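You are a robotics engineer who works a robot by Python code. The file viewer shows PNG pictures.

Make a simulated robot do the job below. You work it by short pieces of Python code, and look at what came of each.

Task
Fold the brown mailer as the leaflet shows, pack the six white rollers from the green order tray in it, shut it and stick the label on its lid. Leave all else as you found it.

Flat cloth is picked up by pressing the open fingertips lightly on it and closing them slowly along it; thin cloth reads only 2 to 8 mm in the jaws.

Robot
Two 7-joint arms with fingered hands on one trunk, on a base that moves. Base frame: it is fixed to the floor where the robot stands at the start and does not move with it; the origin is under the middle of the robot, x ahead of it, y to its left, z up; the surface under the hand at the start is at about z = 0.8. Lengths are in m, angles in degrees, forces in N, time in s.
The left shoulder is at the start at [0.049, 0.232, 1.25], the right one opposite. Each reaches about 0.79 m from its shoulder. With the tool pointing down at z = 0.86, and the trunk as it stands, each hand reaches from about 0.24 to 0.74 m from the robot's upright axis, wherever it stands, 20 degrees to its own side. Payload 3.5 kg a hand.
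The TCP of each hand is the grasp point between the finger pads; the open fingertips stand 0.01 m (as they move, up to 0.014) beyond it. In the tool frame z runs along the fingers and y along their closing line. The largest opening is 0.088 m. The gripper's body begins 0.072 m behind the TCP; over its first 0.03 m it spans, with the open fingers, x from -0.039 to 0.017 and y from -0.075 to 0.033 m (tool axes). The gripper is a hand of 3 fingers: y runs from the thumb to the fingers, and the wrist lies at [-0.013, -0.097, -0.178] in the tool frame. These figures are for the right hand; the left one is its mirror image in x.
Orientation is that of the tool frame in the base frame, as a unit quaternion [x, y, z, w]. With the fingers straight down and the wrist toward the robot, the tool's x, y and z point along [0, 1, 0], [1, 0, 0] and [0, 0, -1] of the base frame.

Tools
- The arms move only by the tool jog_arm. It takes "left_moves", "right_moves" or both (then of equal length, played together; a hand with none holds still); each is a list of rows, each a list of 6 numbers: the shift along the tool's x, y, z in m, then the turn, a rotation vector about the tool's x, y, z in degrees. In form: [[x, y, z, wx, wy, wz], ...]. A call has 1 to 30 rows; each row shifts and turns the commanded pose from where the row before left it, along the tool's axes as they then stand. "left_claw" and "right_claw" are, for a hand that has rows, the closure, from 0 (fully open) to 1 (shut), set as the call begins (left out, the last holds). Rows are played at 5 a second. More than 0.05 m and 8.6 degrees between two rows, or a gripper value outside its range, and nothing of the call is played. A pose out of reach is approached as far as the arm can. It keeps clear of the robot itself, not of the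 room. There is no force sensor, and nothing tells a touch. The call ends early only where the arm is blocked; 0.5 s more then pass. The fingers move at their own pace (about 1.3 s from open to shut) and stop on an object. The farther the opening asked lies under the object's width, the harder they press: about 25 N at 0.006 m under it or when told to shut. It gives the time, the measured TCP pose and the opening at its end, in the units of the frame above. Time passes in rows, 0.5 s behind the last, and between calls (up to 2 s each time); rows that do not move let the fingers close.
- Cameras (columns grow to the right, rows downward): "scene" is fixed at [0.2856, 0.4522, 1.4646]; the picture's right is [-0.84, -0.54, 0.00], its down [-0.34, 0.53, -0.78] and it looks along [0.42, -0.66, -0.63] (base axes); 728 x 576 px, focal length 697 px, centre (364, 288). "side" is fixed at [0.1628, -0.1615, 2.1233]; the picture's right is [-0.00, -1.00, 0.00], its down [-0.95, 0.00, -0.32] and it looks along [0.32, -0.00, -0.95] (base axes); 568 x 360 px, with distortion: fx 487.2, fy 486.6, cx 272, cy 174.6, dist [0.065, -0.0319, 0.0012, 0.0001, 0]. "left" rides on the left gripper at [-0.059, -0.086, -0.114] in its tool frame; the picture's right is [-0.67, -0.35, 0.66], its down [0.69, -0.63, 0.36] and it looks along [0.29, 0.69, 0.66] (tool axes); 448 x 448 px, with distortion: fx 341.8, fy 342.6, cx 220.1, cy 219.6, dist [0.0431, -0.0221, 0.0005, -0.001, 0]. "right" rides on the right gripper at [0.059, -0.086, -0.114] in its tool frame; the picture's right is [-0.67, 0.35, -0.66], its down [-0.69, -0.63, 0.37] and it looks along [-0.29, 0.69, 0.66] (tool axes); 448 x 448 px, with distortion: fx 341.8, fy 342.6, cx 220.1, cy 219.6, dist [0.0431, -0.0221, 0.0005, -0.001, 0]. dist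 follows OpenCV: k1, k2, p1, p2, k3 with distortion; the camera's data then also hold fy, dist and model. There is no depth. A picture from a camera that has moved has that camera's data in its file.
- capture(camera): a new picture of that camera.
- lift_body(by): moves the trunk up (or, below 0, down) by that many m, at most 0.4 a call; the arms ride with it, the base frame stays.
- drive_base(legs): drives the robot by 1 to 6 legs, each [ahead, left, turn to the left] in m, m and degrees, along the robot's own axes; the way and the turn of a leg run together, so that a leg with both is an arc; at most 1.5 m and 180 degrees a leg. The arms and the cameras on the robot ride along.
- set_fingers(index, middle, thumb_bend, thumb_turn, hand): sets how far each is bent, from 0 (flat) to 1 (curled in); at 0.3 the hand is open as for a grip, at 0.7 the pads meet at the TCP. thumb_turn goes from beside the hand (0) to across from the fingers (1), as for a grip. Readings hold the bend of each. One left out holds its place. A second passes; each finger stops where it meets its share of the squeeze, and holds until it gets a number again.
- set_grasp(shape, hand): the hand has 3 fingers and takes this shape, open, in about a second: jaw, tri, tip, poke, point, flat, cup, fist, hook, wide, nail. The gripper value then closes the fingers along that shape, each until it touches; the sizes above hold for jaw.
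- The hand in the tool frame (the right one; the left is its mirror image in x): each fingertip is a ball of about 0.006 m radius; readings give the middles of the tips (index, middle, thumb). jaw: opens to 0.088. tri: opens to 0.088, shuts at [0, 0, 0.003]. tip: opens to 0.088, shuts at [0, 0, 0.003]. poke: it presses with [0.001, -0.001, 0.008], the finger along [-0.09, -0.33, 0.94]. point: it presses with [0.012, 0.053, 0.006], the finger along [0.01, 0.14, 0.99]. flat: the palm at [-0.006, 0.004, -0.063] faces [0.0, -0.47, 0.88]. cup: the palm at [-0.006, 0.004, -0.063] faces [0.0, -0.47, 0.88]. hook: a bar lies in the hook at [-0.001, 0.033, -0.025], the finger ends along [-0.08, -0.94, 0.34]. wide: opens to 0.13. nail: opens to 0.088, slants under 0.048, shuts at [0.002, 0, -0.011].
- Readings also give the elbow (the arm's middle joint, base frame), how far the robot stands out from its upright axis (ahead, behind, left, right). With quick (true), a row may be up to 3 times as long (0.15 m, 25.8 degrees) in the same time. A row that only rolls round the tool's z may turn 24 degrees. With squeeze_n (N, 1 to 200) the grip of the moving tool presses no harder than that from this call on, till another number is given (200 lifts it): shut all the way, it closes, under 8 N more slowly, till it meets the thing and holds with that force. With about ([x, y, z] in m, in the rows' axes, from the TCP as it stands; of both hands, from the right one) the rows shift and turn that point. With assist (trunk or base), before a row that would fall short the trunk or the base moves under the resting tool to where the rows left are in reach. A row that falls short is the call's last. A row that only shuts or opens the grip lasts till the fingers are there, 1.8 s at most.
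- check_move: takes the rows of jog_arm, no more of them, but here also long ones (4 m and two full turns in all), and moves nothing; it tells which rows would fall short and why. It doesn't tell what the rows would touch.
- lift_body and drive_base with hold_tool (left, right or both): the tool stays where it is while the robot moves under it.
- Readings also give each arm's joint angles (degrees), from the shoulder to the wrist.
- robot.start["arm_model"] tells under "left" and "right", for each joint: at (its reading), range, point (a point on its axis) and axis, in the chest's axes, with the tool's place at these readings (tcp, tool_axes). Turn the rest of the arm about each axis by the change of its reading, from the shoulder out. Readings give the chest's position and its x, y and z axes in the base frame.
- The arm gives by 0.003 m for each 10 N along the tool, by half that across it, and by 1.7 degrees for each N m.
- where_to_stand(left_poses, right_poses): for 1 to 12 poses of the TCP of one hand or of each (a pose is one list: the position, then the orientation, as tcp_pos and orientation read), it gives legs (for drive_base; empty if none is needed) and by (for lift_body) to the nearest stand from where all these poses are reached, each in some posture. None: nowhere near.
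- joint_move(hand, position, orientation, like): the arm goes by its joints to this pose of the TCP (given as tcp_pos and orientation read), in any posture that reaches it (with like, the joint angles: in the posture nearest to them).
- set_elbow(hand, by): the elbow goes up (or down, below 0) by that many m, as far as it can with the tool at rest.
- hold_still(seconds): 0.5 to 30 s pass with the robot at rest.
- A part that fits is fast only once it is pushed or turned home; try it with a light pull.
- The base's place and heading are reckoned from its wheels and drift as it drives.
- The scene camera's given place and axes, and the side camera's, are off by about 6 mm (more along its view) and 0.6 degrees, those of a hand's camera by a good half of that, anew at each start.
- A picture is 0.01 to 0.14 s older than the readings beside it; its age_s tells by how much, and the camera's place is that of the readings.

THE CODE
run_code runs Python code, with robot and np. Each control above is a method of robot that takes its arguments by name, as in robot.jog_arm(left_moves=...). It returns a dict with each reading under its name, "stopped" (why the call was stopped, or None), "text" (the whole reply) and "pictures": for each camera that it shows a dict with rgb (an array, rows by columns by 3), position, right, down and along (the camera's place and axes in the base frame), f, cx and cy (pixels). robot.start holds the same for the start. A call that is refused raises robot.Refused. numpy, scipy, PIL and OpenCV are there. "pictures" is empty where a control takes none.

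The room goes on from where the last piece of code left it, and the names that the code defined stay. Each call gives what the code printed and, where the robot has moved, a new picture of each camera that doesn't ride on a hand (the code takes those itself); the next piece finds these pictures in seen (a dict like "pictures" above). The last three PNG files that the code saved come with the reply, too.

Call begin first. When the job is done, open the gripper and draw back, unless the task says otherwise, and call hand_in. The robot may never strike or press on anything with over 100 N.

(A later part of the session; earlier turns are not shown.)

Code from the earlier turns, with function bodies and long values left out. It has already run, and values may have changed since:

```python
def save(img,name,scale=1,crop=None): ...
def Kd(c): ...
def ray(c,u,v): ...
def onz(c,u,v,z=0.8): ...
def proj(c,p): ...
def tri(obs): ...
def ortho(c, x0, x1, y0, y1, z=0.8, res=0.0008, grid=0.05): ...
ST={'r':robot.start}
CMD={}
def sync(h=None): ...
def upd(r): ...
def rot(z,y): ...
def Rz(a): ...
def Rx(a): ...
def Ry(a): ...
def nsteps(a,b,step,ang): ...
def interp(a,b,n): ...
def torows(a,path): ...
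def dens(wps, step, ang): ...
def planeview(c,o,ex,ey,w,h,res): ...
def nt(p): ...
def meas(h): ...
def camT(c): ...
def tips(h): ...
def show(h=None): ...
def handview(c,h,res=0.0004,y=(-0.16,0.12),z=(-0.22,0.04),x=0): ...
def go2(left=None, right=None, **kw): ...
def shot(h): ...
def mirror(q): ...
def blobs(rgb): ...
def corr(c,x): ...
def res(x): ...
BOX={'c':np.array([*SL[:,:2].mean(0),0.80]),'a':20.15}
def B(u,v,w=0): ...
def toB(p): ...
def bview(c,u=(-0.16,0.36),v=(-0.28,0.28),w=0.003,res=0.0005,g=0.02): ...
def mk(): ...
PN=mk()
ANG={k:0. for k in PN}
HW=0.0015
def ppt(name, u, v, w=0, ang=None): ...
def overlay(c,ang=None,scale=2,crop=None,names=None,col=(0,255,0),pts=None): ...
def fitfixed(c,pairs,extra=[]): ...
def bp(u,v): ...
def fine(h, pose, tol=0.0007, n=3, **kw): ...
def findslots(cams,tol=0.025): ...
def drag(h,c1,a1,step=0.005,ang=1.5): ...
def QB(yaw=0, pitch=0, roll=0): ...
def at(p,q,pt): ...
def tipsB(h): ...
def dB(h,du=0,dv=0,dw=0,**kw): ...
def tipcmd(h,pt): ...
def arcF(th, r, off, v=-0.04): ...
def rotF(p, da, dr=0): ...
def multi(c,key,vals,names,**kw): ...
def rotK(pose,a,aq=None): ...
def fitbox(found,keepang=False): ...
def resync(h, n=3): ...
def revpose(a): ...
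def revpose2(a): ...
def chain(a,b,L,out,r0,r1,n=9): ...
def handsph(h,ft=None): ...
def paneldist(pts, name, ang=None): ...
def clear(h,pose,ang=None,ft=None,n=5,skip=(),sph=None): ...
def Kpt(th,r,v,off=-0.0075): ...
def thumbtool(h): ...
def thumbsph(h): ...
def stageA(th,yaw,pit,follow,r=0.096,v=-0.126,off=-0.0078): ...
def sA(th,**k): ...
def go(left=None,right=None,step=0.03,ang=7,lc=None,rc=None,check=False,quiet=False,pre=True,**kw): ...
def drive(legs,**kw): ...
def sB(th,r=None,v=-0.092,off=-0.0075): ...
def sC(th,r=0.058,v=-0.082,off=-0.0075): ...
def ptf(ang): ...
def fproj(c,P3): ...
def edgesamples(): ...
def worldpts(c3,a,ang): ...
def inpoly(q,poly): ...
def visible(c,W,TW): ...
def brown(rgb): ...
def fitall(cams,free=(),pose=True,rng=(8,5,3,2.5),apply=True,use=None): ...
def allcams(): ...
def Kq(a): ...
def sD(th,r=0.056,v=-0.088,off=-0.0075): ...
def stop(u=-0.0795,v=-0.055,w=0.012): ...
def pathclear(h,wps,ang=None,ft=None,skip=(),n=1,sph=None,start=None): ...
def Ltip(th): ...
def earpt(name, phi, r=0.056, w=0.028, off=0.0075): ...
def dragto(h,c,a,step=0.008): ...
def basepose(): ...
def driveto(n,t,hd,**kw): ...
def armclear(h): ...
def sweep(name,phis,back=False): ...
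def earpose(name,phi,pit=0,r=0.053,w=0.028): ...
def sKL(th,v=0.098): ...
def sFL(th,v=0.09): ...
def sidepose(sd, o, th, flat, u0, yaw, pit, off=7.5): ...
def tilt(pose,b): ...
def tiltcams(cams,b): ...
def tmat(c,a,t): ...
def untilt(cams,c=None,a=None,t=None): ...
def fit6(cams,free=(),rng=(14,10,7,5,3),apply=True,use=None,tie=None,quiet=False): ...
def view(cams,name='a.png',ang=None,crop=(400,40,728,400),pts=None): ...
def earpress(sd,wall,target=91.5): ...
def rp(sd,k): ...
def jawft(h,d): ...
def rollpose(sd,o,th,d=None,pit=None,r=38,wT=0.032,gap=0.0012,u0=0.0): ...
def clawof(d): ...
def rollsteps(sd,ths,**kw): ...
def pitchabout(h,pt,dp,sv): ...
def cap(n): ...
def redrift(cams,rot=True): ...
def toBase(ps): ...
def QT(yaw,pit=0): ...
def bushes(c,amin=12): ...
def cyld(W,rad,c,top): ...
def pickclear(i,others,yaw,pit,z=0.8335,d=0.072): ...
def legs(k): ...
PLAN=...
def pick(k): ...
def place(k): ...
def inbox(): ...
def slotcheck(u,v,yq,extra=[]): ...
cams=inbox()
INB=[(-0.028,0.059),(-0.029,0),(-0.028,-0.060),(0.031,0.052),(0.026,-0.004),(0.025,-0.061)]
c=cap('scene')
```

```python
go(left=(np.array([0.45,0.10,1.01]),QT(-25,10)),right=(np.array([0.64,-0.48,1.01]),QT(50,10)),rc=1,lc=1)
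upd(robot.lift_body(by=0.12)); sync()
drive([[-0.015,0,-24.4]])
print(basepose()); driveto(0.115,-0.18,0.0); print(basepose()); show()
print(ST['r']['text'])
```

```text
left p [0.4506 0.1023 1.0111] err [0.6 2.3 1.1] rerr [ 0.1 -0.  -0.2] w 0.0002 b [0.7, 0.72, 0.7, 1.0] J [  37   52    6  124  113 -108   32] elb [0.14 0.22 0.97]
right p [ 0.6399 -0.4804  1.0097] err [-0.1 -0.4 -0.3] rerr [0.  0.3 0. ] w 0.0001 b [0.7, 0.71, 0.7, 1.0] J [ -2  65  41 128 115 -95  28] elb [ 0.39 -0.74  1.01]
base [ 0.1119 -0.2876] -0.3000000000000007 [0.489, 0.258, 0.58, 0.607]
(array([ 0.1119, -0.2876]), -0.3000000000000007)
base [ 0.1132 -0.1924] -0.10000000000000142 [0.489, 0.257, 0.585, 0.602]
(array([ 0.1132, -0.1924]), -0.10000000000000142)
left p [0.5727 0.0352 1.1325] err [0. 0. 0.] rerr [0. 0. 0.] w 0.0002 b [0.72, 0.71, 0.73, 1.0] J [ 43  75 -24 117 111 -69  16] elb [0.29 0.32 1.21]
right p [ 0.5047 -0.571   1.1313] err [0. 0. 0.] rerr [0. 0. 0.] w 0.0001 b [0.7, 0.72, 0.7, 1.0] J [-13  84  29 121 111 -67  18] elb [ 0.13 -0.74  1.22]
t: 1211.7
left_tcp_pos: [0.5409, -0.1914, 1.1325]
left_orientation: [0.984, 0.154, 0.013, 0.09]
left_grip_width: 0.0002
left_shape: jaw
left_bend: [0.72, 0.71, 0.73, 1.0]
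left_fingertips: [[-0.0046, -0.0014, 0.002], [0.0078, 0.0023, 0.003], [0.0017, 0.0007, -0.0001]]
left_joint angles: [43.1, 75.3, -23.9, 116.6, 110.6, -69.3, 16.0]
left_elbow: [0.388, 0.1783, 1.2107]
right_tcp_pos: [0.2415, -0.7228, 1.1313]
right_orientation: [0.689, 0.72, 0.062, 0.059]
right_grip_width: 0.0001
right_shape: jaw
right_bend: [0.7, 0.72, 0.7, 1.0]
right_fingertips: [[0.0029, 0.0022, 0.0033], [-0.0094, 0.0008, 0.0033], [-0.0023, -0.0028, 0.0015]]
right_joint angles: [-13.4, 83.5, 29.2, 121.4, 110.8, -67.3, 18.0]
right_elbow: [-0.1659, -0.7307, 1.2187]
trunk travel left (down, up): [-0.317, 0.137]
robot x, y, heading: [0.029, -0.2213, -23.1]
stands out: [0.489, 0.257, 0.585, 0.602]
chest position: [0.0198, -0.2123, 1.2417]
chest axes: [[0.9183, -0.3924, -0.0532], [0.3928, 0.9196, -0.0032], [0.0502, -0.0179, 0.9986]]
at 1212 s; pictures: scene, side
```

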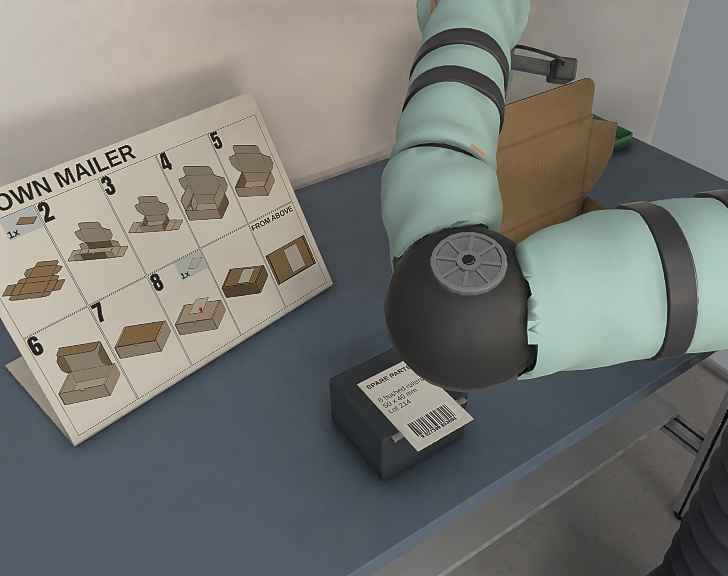

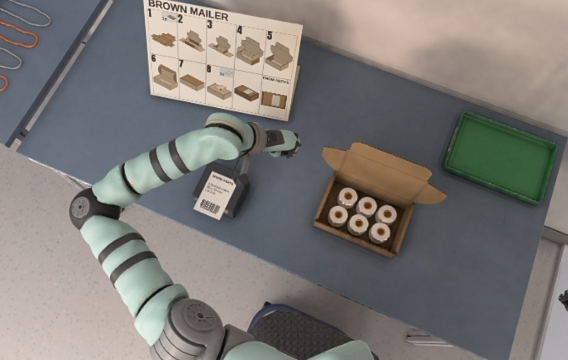

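```python
upd(robot.set_grasp(shape='poke',hand='left')); upd(robot.set_grasp(shape='poke',hand='right'))
print(ST['r']['left_fingertips'],ST['r']['right_fingertips'],ST['r']['left_bend'],ST['r']['right_bend'])
Lp=(B(-0.06,0.17,0.20),QB(-25,10,-35)); Rp=(B(-0.06,-0.17,0.20),QB(25,10,35))
print(pathclear('left',[Lp],n=2),pathclear('right',[Rp],n=2))
go(left=Lp,right=Rp); resync('left'); resync('right'); print(armclear('left'),armclear('right'))
cams=allcams(); redrift(cams); cams=allcams(); fitall(cams,free=['F','K','lid','tuck','dL','dR']); view(cams)
```

```text
[[-0.0023, -0.0003, 0.0033], [0.0068, -0.0027, -0.0394], [-0.0044, -0.0031, -0.0349]] [[0.0019, 0.003, 0.0034], [-0.0083, -0.0035, -0.0356], [0.0095, 0.0014, -0.0329]] [0.71, 0.93, 1.0, 1.0] [0.7, 0.9, 1.0, 0.95]
[[(108.4, 'dL', 'middle'), (126.0, 'lid', 'middle')]] [[(103.5, 'dR', 'middle'), (125.9, 'lid', 'middle')]]
left p [ 0.536  -0.0125  1.0007] err [-0.1 -1.2  0.7] rerr [ 0.3  0.  -0. ] w 0.0002 b [0.71, 0.93, 1.0, 1.0] J [ 20  64 -27 116  99 -46  27] elb [0.24 0.31 1.12]
right p [ 0.5385 -0.3563  0.9968] err [ 0.2 -5.1 -3.2] rerr [-0.  -0.  -0.1] w 0.0001 b [0.71, 0.93, 1.0, 1.0] J [ 20  58 -24 115  96 -52  30] elb [ 0.24 -0.67  1.09]
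{'disp': 176, 'table': 264, 'leaflet': 258, 'tray': 595} {'disp': 630, 'table': 252, 'leaflet': 624, 'tray': 375}
fit [ 597.4 -182.7    0.8] {} n [549, 643] med 0.46
fit [ 597.8 -183.1    0.2] {} n [455, 448] med 0.69
drift [ 0.3 -0.4  0. ] -0.65
fit [ 596.7 -183.1    0. ] {'F': (87.3, 0.1), 'K': (83.6, 0.2), 'lid': (3.3, 0.2), 'tuck': (-0.7, 0.5), 'dL': (2.5, 0.5), 'dR': (4.8, 0.4)} n [472, 461, 533, 647] med 0.46
at 1220 s; pictures: scene, side, a.png
```

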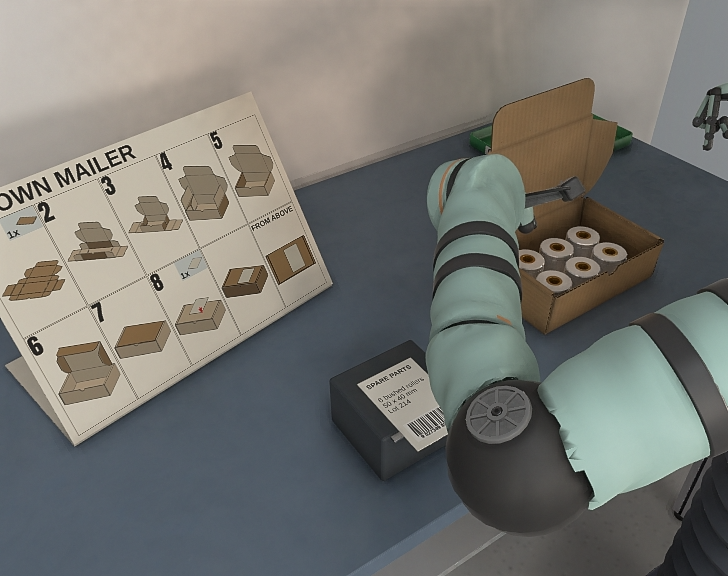

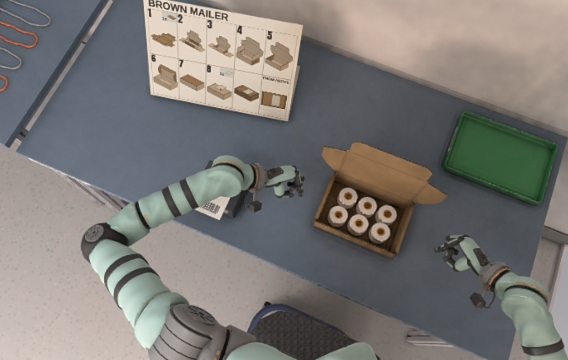

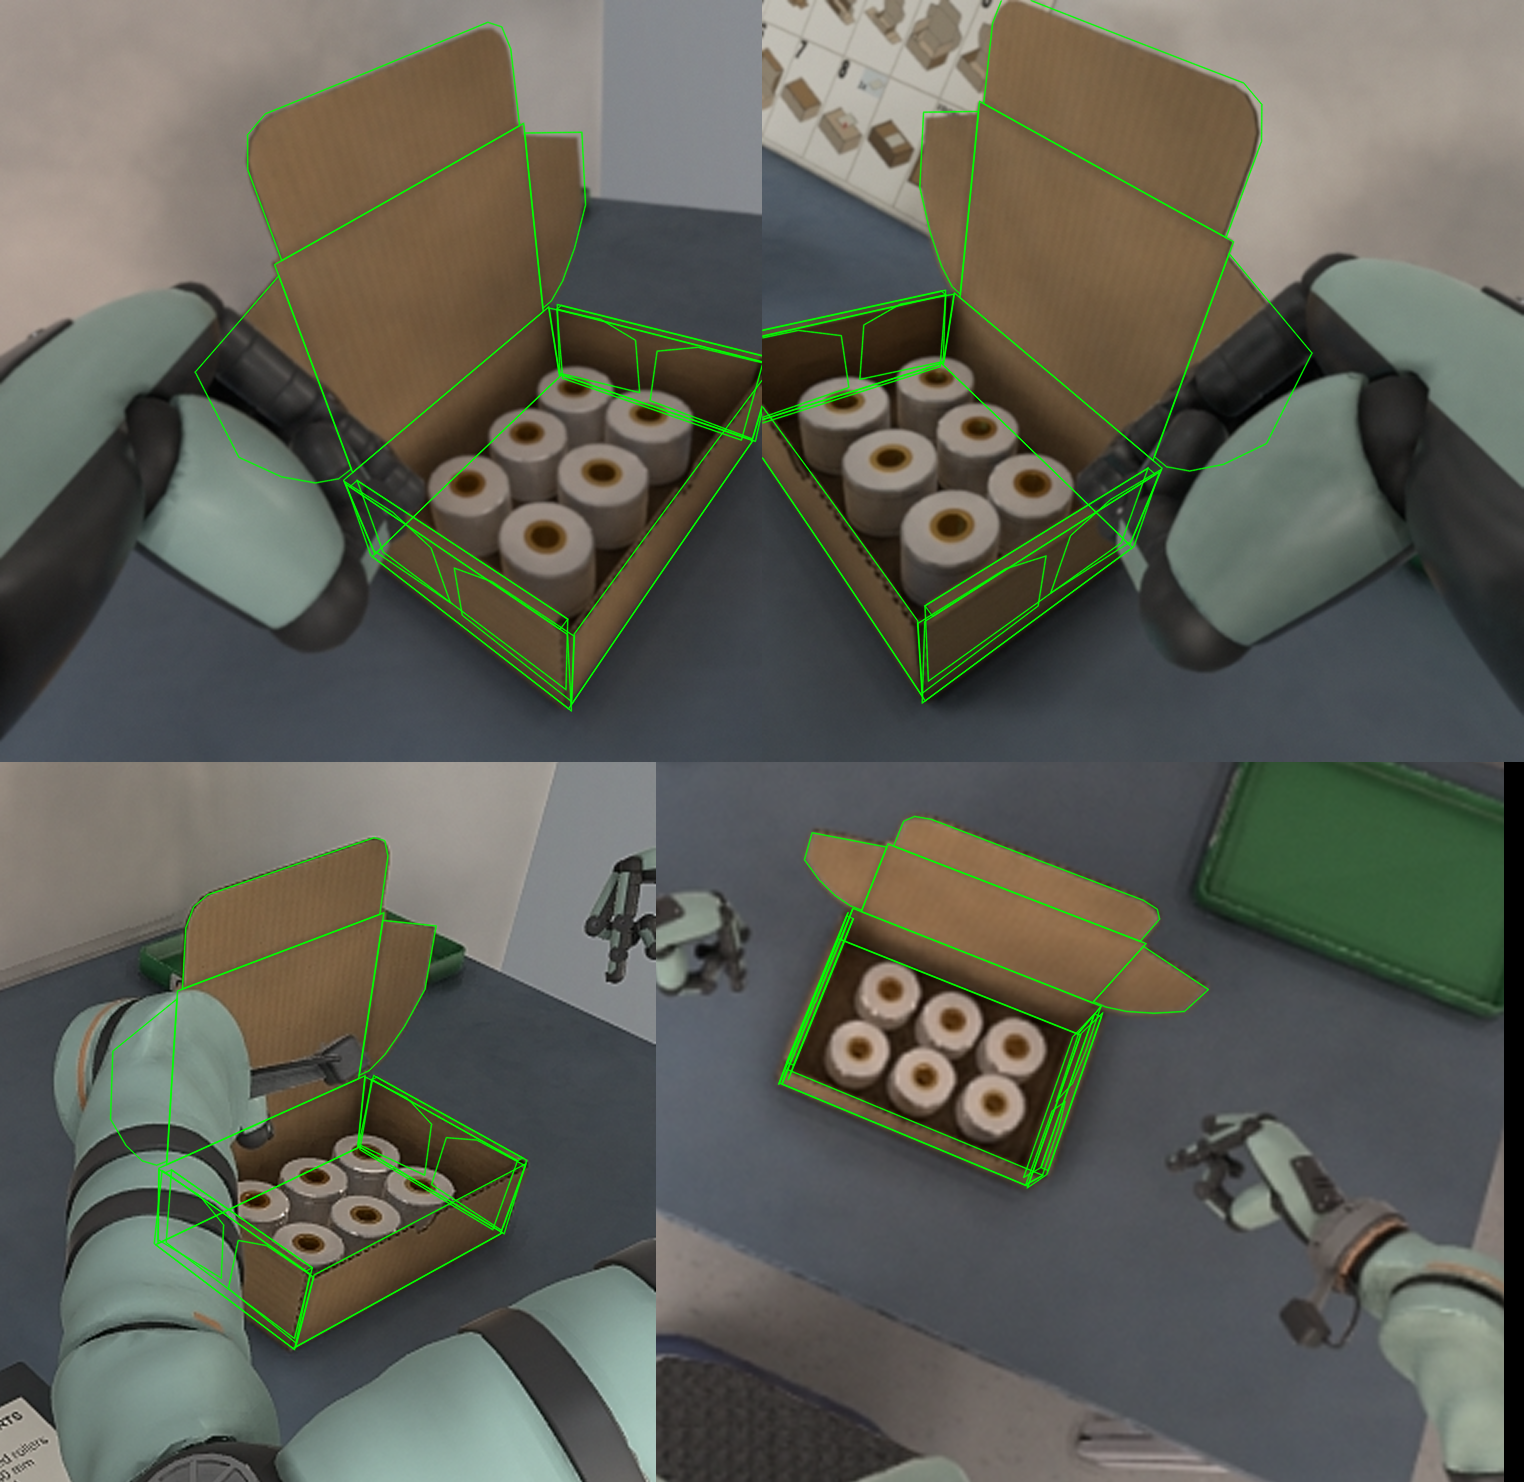

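```python
ANG.update(K=85,lid=1.8,tuck=0,F=86.3); fitall(cams,free=['lid','tuck'])
PK={'left':np.array([-0.002,0.001,0.003]),'right':np.array([0.002,0.001,0.003])}
SV={'left':1,'right':-1}
def brace(h,gap=0,u=215,v=45,yaw=42):
    s=SV[h]; return at(B(*ppt('lid',u,s*v,7.3+gap)),QB(s*yaw,0,-s*68),PK[h])
def tuckp(th,gap=0):
    r=52-6.2*np.radians(max(th,0))
    return at(B(*ppt('tuck',278+r,-15,-7.5-gap,{'tuck':th})),QB(10,0,30),PK['right'])
lw=[brace('left',70),brace('left',15)]
rw=[(B(0.0,-0.12,0.31),QB(15,0,30)),(tuckp(0,15)[0]+[0,0,0.045],tuckp(0)[1]),tuckp(0,12)]
print(pathclear('left',lw+[brace('left')],n=2)); print(pathclear('right',rw,n=2))
for th in (0,30,60,95,105): print(th,clear('right',tuckp(th),ang={'tuck':th},n=2),clear('left',brace('left'),ang={'tuck':th},n=3))
go(left=[lw[0],lw[0],lw[1]]+[brace('left')]*3,right=rw+[tuckp(t) for t in (30,60,95)],check=True)
```

```text
fit [ 597.3 -183.2    0. ] {'lid': (1.2, 0.1), 'tuck': (0.6, 0.4)} n [455, 454, 538, 634] med 0.47
[[(69.6, 'lid', 'index'), (71.2, 'dL', 'middle')], [(14.6, 'lid', 'index'), (16.7, 'dL', 'middle')], [(-0.4, 'lid', 'index'), (1.7, 'dL', 'middle')]]
[[(88.4, 'tuck', 'middle'), (120.4, 'lid', 'middle')], [(27.5, 'tuck', 'index'), (89.4, 'lid', 'index')], [(11.4, 'tuck', 'index'), (47.9, 'lid', 'index')]]
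0 [(-1.1, 'tuck', 'index'), (45.1, 'lid', 'index')] [(-0.4, 'lid', 'index'), (1.7, 'dL', 'middle'), (35.1, 'tuck', 'index')]
30 [(-0.8, 'tuck', 'index'), (42.5, 'lid', 'index')] [(-0.4, 'lid', 'index'), (1.7, 'dL', 'middle'), (35.1, 'tuck', 'index')]
60 [(-0.3, 'tuck', 'index'), (39.4, 'lid', 'index')] [(-0.4, 'lid', 'index'), (1.7, 'dL', 'middle'), (34.6, 'tuck', 'index')]
95 [(0.4, 'tuck', 'index'), (24.4, 'lid', 'middle')] [(-0.4, 'lid', 'index'), (1.7, 'dL', 'middle'), (13.8, 'tuck', 'palm')]
105 [(0.5, 'tuck', 'index'), (17.3, 'lid', 'middle')] [(-0.4, 'lid', 'index'), (1.7, 'dL', 'middle'), (5.7, 'tuck', 'palm')]
23 rows: every row is in reach
at 1220 s; pictures: scene, side
```

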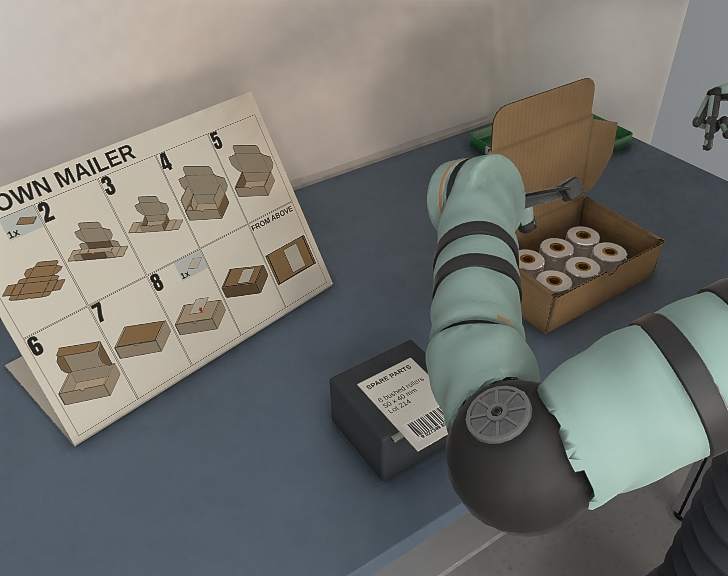

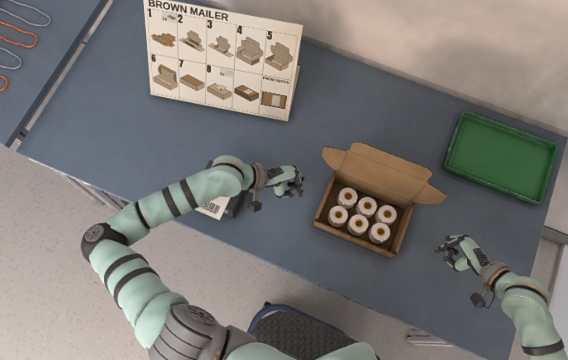

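```python
def brace(h,gap=0,u=212,v=45,yaw=52):
    s=SV[h]; return at(B(*ppt('lid',u,s*v,7.3+gap)),QB(s*yaw,0,-s*70),PK[h])
lw=[brace('left',70),brace('left',15)]
print(pathclear('left',lw+[brace('left')],n=2))
go(left=[lw[0],lw[0],lw[1]],right=rw,step=0.02); resync('left'); resync('right')
go(left=brace('left',0),right=tuckp(0,3),step=0.004); print(armclear('left'))
cams=allcams(); view(cams)
```

```text
[[(70.3, 'lid', 'index'), (73.2, 'iL', 'middle')], [(15.3, 'lid', 'index'), (25.6, 'dL', 'middle')], [(0.3, 'lid', 'index'), (11.7, 'dL', 'middle')]]
left p [ 0.6538 -0.1386  0.9414] err [-0.  -1.8 -0.8] rerr [-0.1 -0.4 -0.1] w 0.0002 b [0.71, 0.93, 1.0, 1.0] J [ 59  34 -89 100 132  95 -22] elb [0.4  0.15 1.11]
right p [ 0.7079 -0.2039  1.0588] err [ 1.5 -2.4 -0.8] rerr [ 0.1 -0.   0.3] w 0.0001 b [0.71, 0.93, 1.0, 1.0] J [ 64  32 -44  81  78 -69  70] elb [ 0.43 -0.52  1.15]
left p [ 0.6685 -0.1388  0.9419] err [-0.3 -2.   0.7] rerr [ 0.1  0.2 -0.2] w 0.0002 b [0.71, 0.93, 1.0, 1.0] J [ 59  34 -88  97 134  92 -22] elb [0.41 0.15 1.11]
right p [ 0.6964 -0.2013  1.0608] err [-1.   0.2  0.6] rerr [ 0.1 -0.  -0.3] w 0.0001 b [0.71, 0.93, 1.0, 1.0] J [ 63  33 -44  85  76 -70  74] elb [ 0.42 -0.52  1.15]
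{'disp': 135, 'table': 141, 'leaflet': 292, 'tray': 385}
at 1229 s; pictures: scene, side, a.png
```

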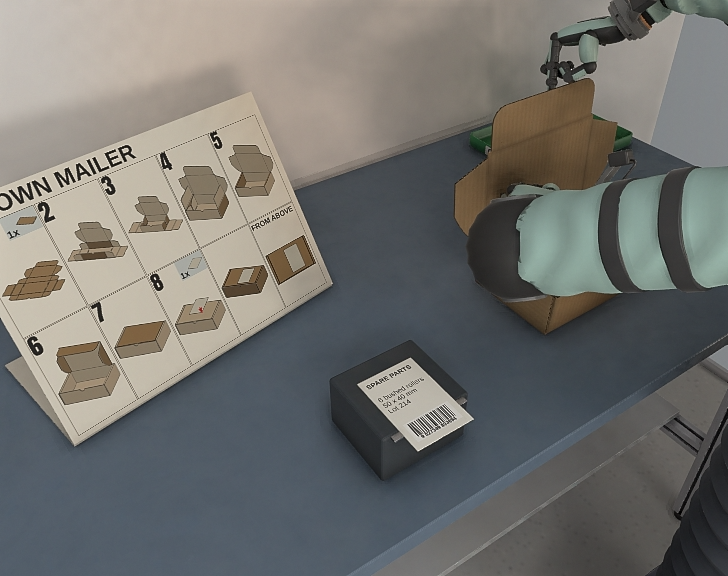

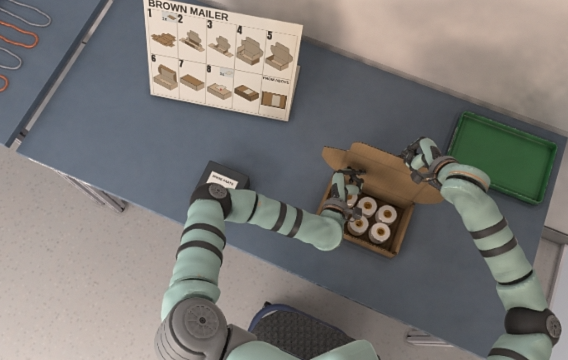

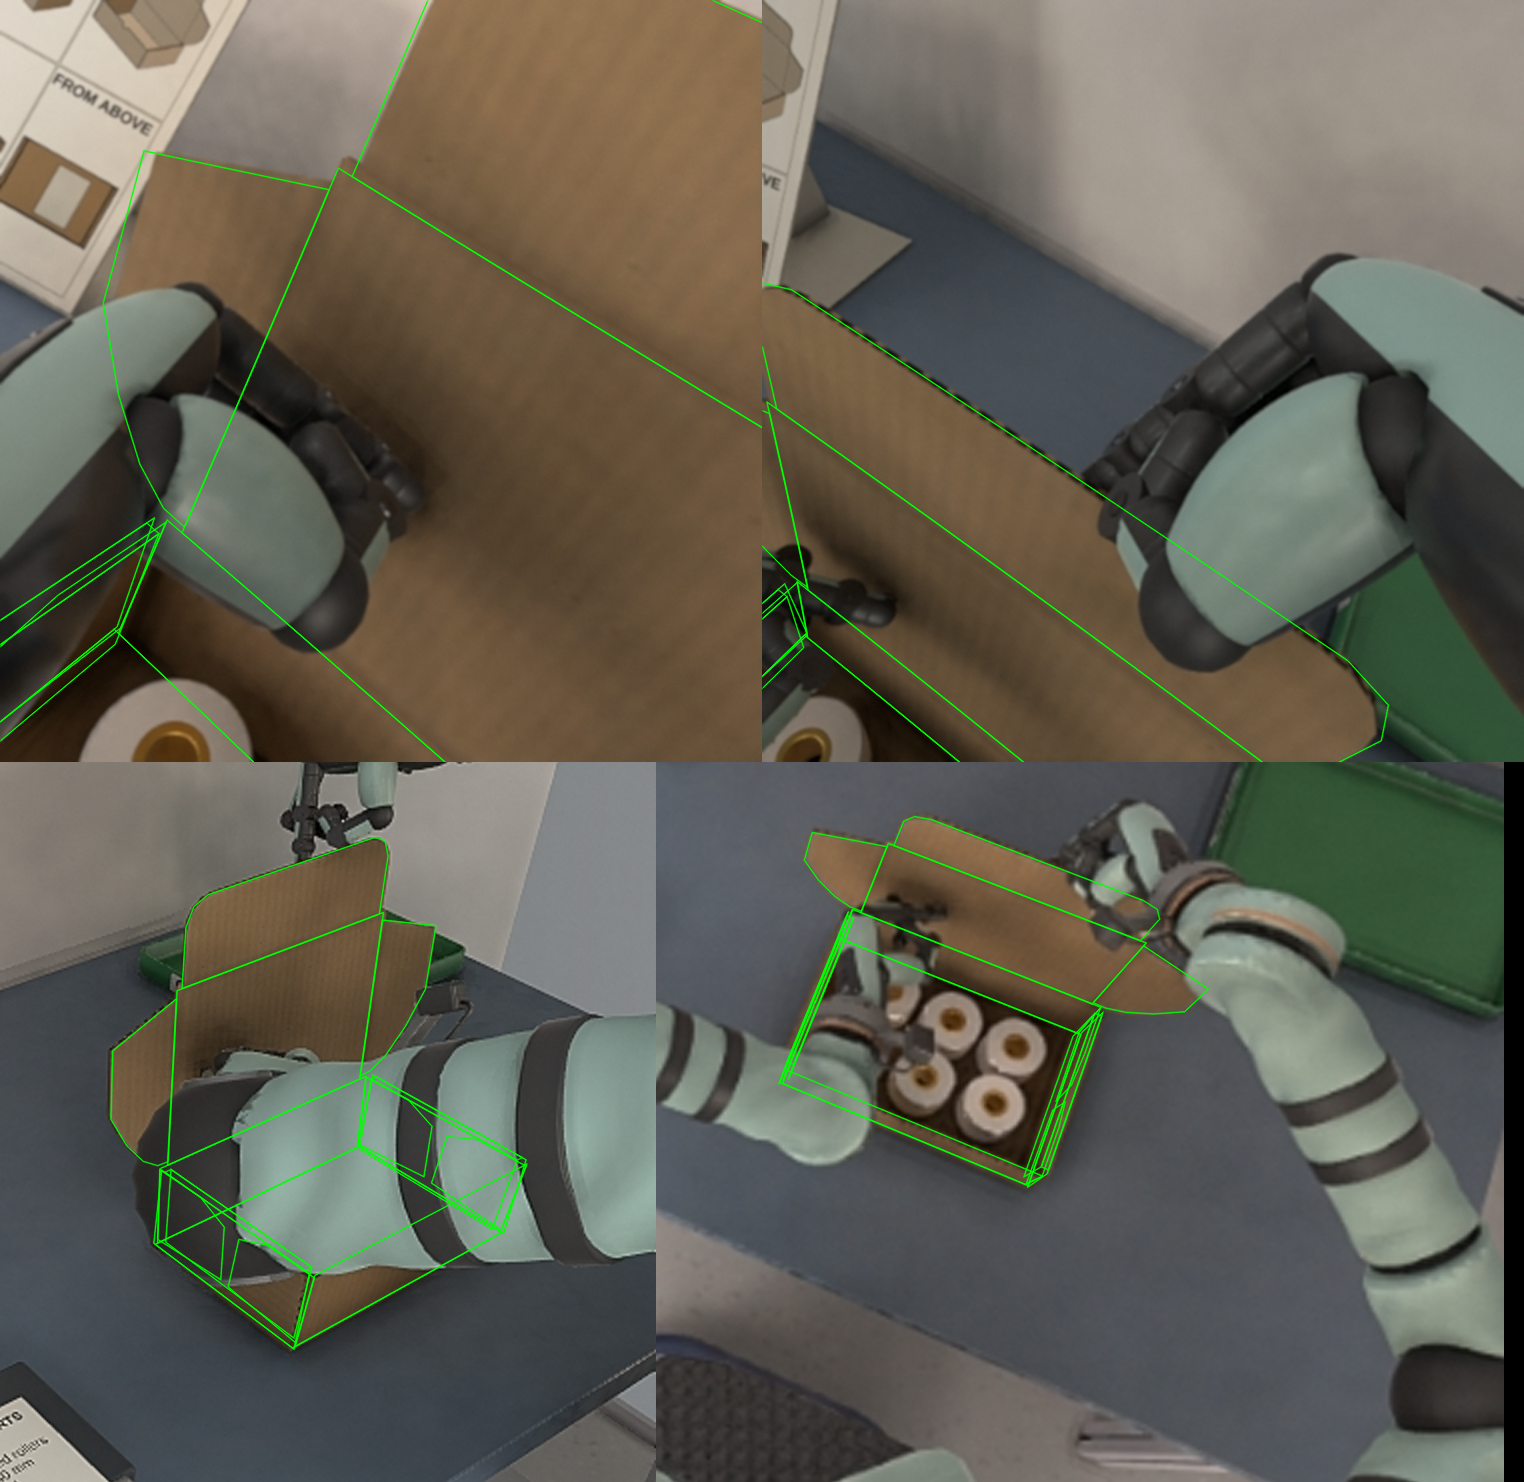

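```python
REF=dict(ANG); BOX0={'c':BOX['c'].copy(),'a':BOX['a']}
TP={t:tuckp(t) for t in range(0,116,5)}
go(right=[TP[t] for t in range(0,46,5)],step=0.004)
print(ST['r']['left_fingertips'][0],ST['r']['right_fingertips'][0])
ANG['tuck']=42; cams=allcams(); fitall(cams,free=['lid','tuck'],rng=(10,6,4,2.5)); view(cams)
```

```text
right p [ 0.6566 -0.2001  1.051 ] err [-1.5  1.5  1.6] rerr [ 0.1 -0.  -0.3] w 0.0001 b [0.71, 0.93, 1.0, 1.0] J [ 59  36 -45  96  73 -73  82] elb [ 0.41 -0.54  1.13]
[-0.0011, 0.0017, 0.0024] [0.0028, 0.002, 0.0035]
fit [ 598.2 -179.4   -1.8] {'lid': (5.5, 0.1), 'tuck': (23.7, 0.3)} n [54, 151, 189, 619] med 0.65
at 1233 s; pictures: scene, side, a.png
```

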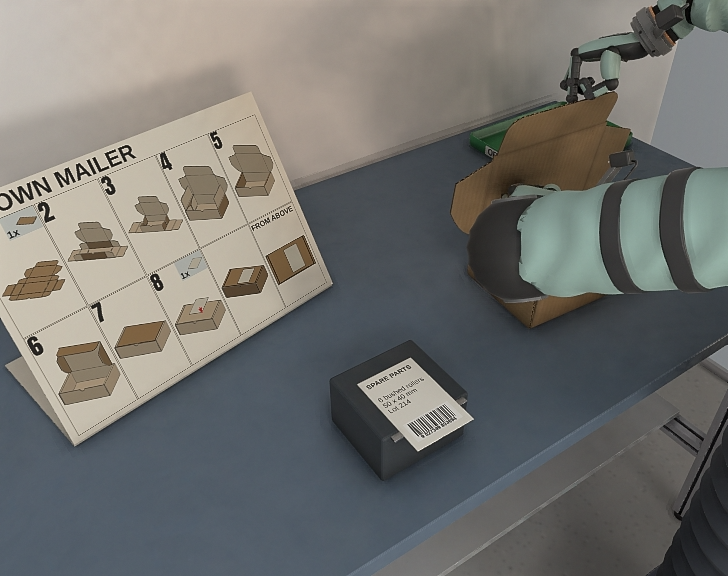

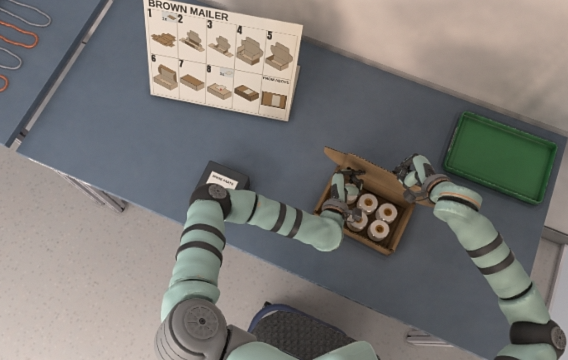

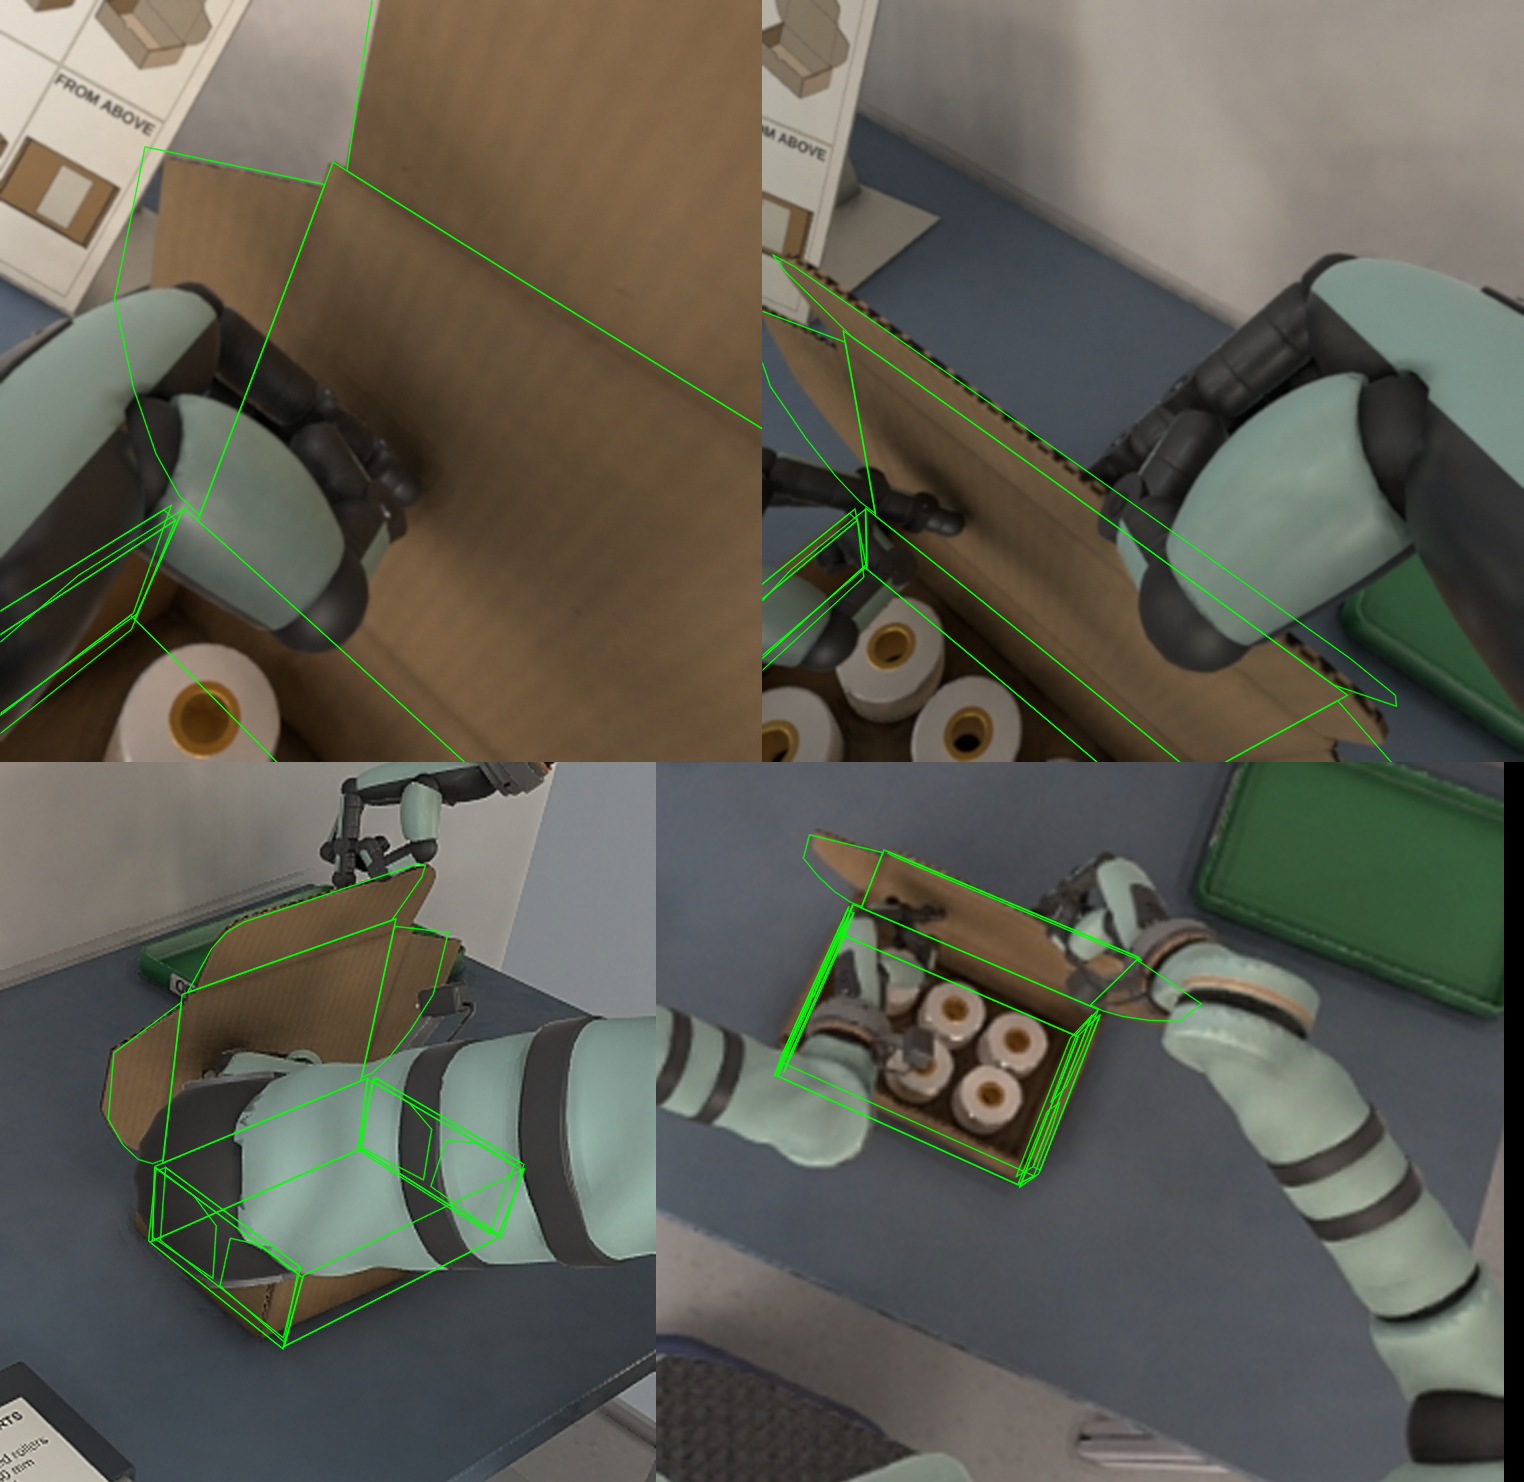

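```python
for c in (cams[1],cams[3],cams[0]): print([np.round(p[:2]*1000).tolist() for p in [onz(c,u,v,0.8425) for u,v in bushes(c)] if p[0]<0.72])
print([np.round((BOX0['c']+Rz(BOX0['a']).apply([a,b,0]))[:2]*1000).tolist() for a,b in INB])
BOX['c']=np.array([0.608,-0.174,0.8]); BOX['a']=-5; ANG.update(lid=12,tuck=20)
fitall(cams,free=['lid','tuck','K'],rng=(12,8,6,4,2.5)); view(cams)
```

```text
[]
[]
[]
[[569.0, -124.0], [568.0, -183.0], [569.0, -243.0], [628.0, -131.0], [623.0, -187.0], [622.0, -244.0]]
fit [ 608.7 -178.2   -5. ] {'lid': (12.1, 0.2), 'tuck': (10.3, 0.3), 'K': (85.8, 0.2)} n [76, 256, 365, 596] med 0.51
at 1233 s; pictures: a.png
```

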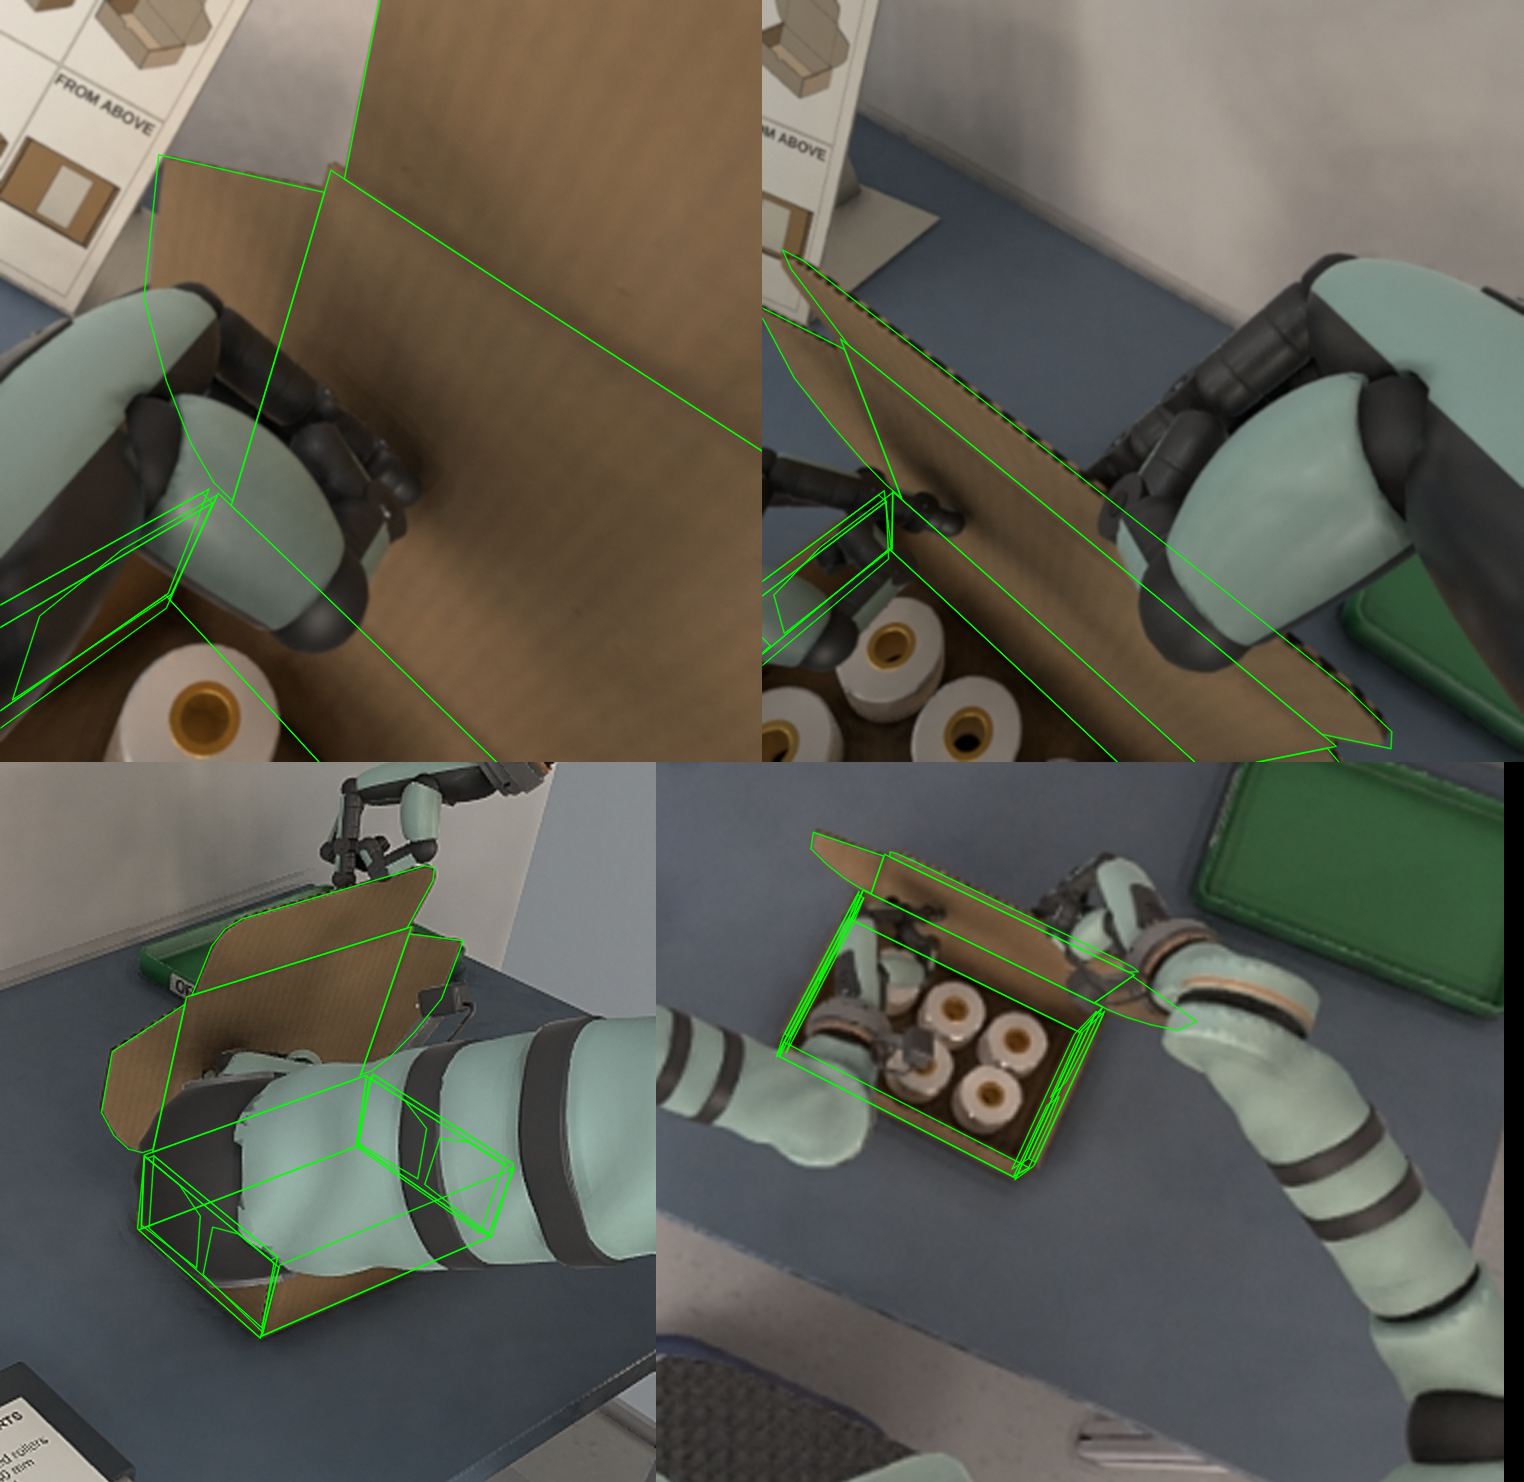

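```python
p,q=CMD['right']
go(right=[(p+[0.02,0,0.008],q),(p+[0.06,0,0.012],q)],step=0.008,quiet=True)
p,q=CMD['left']; go(left=(p+[-0.015,0,0],q),step=0.008,quiet=True)
ANG.update(lid=5,tuck=4); cams=allcams(); fitall(cams,free=['lid','tuck'],rng=(12,8,6,4,2.5)); view(cams)
def brace(h,gap=0,u=252,v=0,yaw=48,roll=88,ang=None):
    s=SV[h]; return at(B(*ppt('lid',u,s*v,7.3+gap,ang)),QB(s*yaw,0,-s*roll),PK[h])
for th in (0,45,60,70,80,95): print(th,clear('left',brace('left'),ang={'tuck':th},n=2),clear('left',brace('left',u=228),ang={'tuck':th},n=2))
go(left=[brace('left',15),brace('left',0),brace('left',0,u=228)],check=True)
```

```text
fit [ 607.4 -178.3   -4.7] {'lid': (0.6, 0.1), 'tuck': (5.7, 0.3)} n [60, 140, 318, 664] med 0.46
0 [(1.0, 'lid', 'index'), (17.7, 'tuck', 'index')] [(1.0, 'lid', 'index'), (35.6, 'dL', 'middle')]
45 [(1.0, 'lid', 'index'), (17.7, 'tuck', 'index')] [(1.0, 'lid', 'index'), (35.6, 'dL', 'middle')]
60 [(1.0, 'lid', 'index'), (17.7, 'tuck', 'index')] [(1.0, 'lid', 'index'), (35.6, 'dL', 'middle')]
70 [(1.0, 'lid', 'index'), (17.2, 'tuck', 'index')] [(1.0, 'lid', 'index'), (35.6, 'dL', 'middle')]
80 [(1.0, 'lid', 'index'), (13.4, 'tuck', 'thumb')] [(1.0, 'lid', 'index'), (35.6, 'dL', 'middle')]
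95 [(-2.5, 'tuck', 'thumb'), (1.0, 'lid', 'index')] [(1.0, 'lid', 'index'), (21.3, 'tuck', 'thumb')]
5 rows: every row is in reach
at 1237 s; pictures: scene, side, a.png
```

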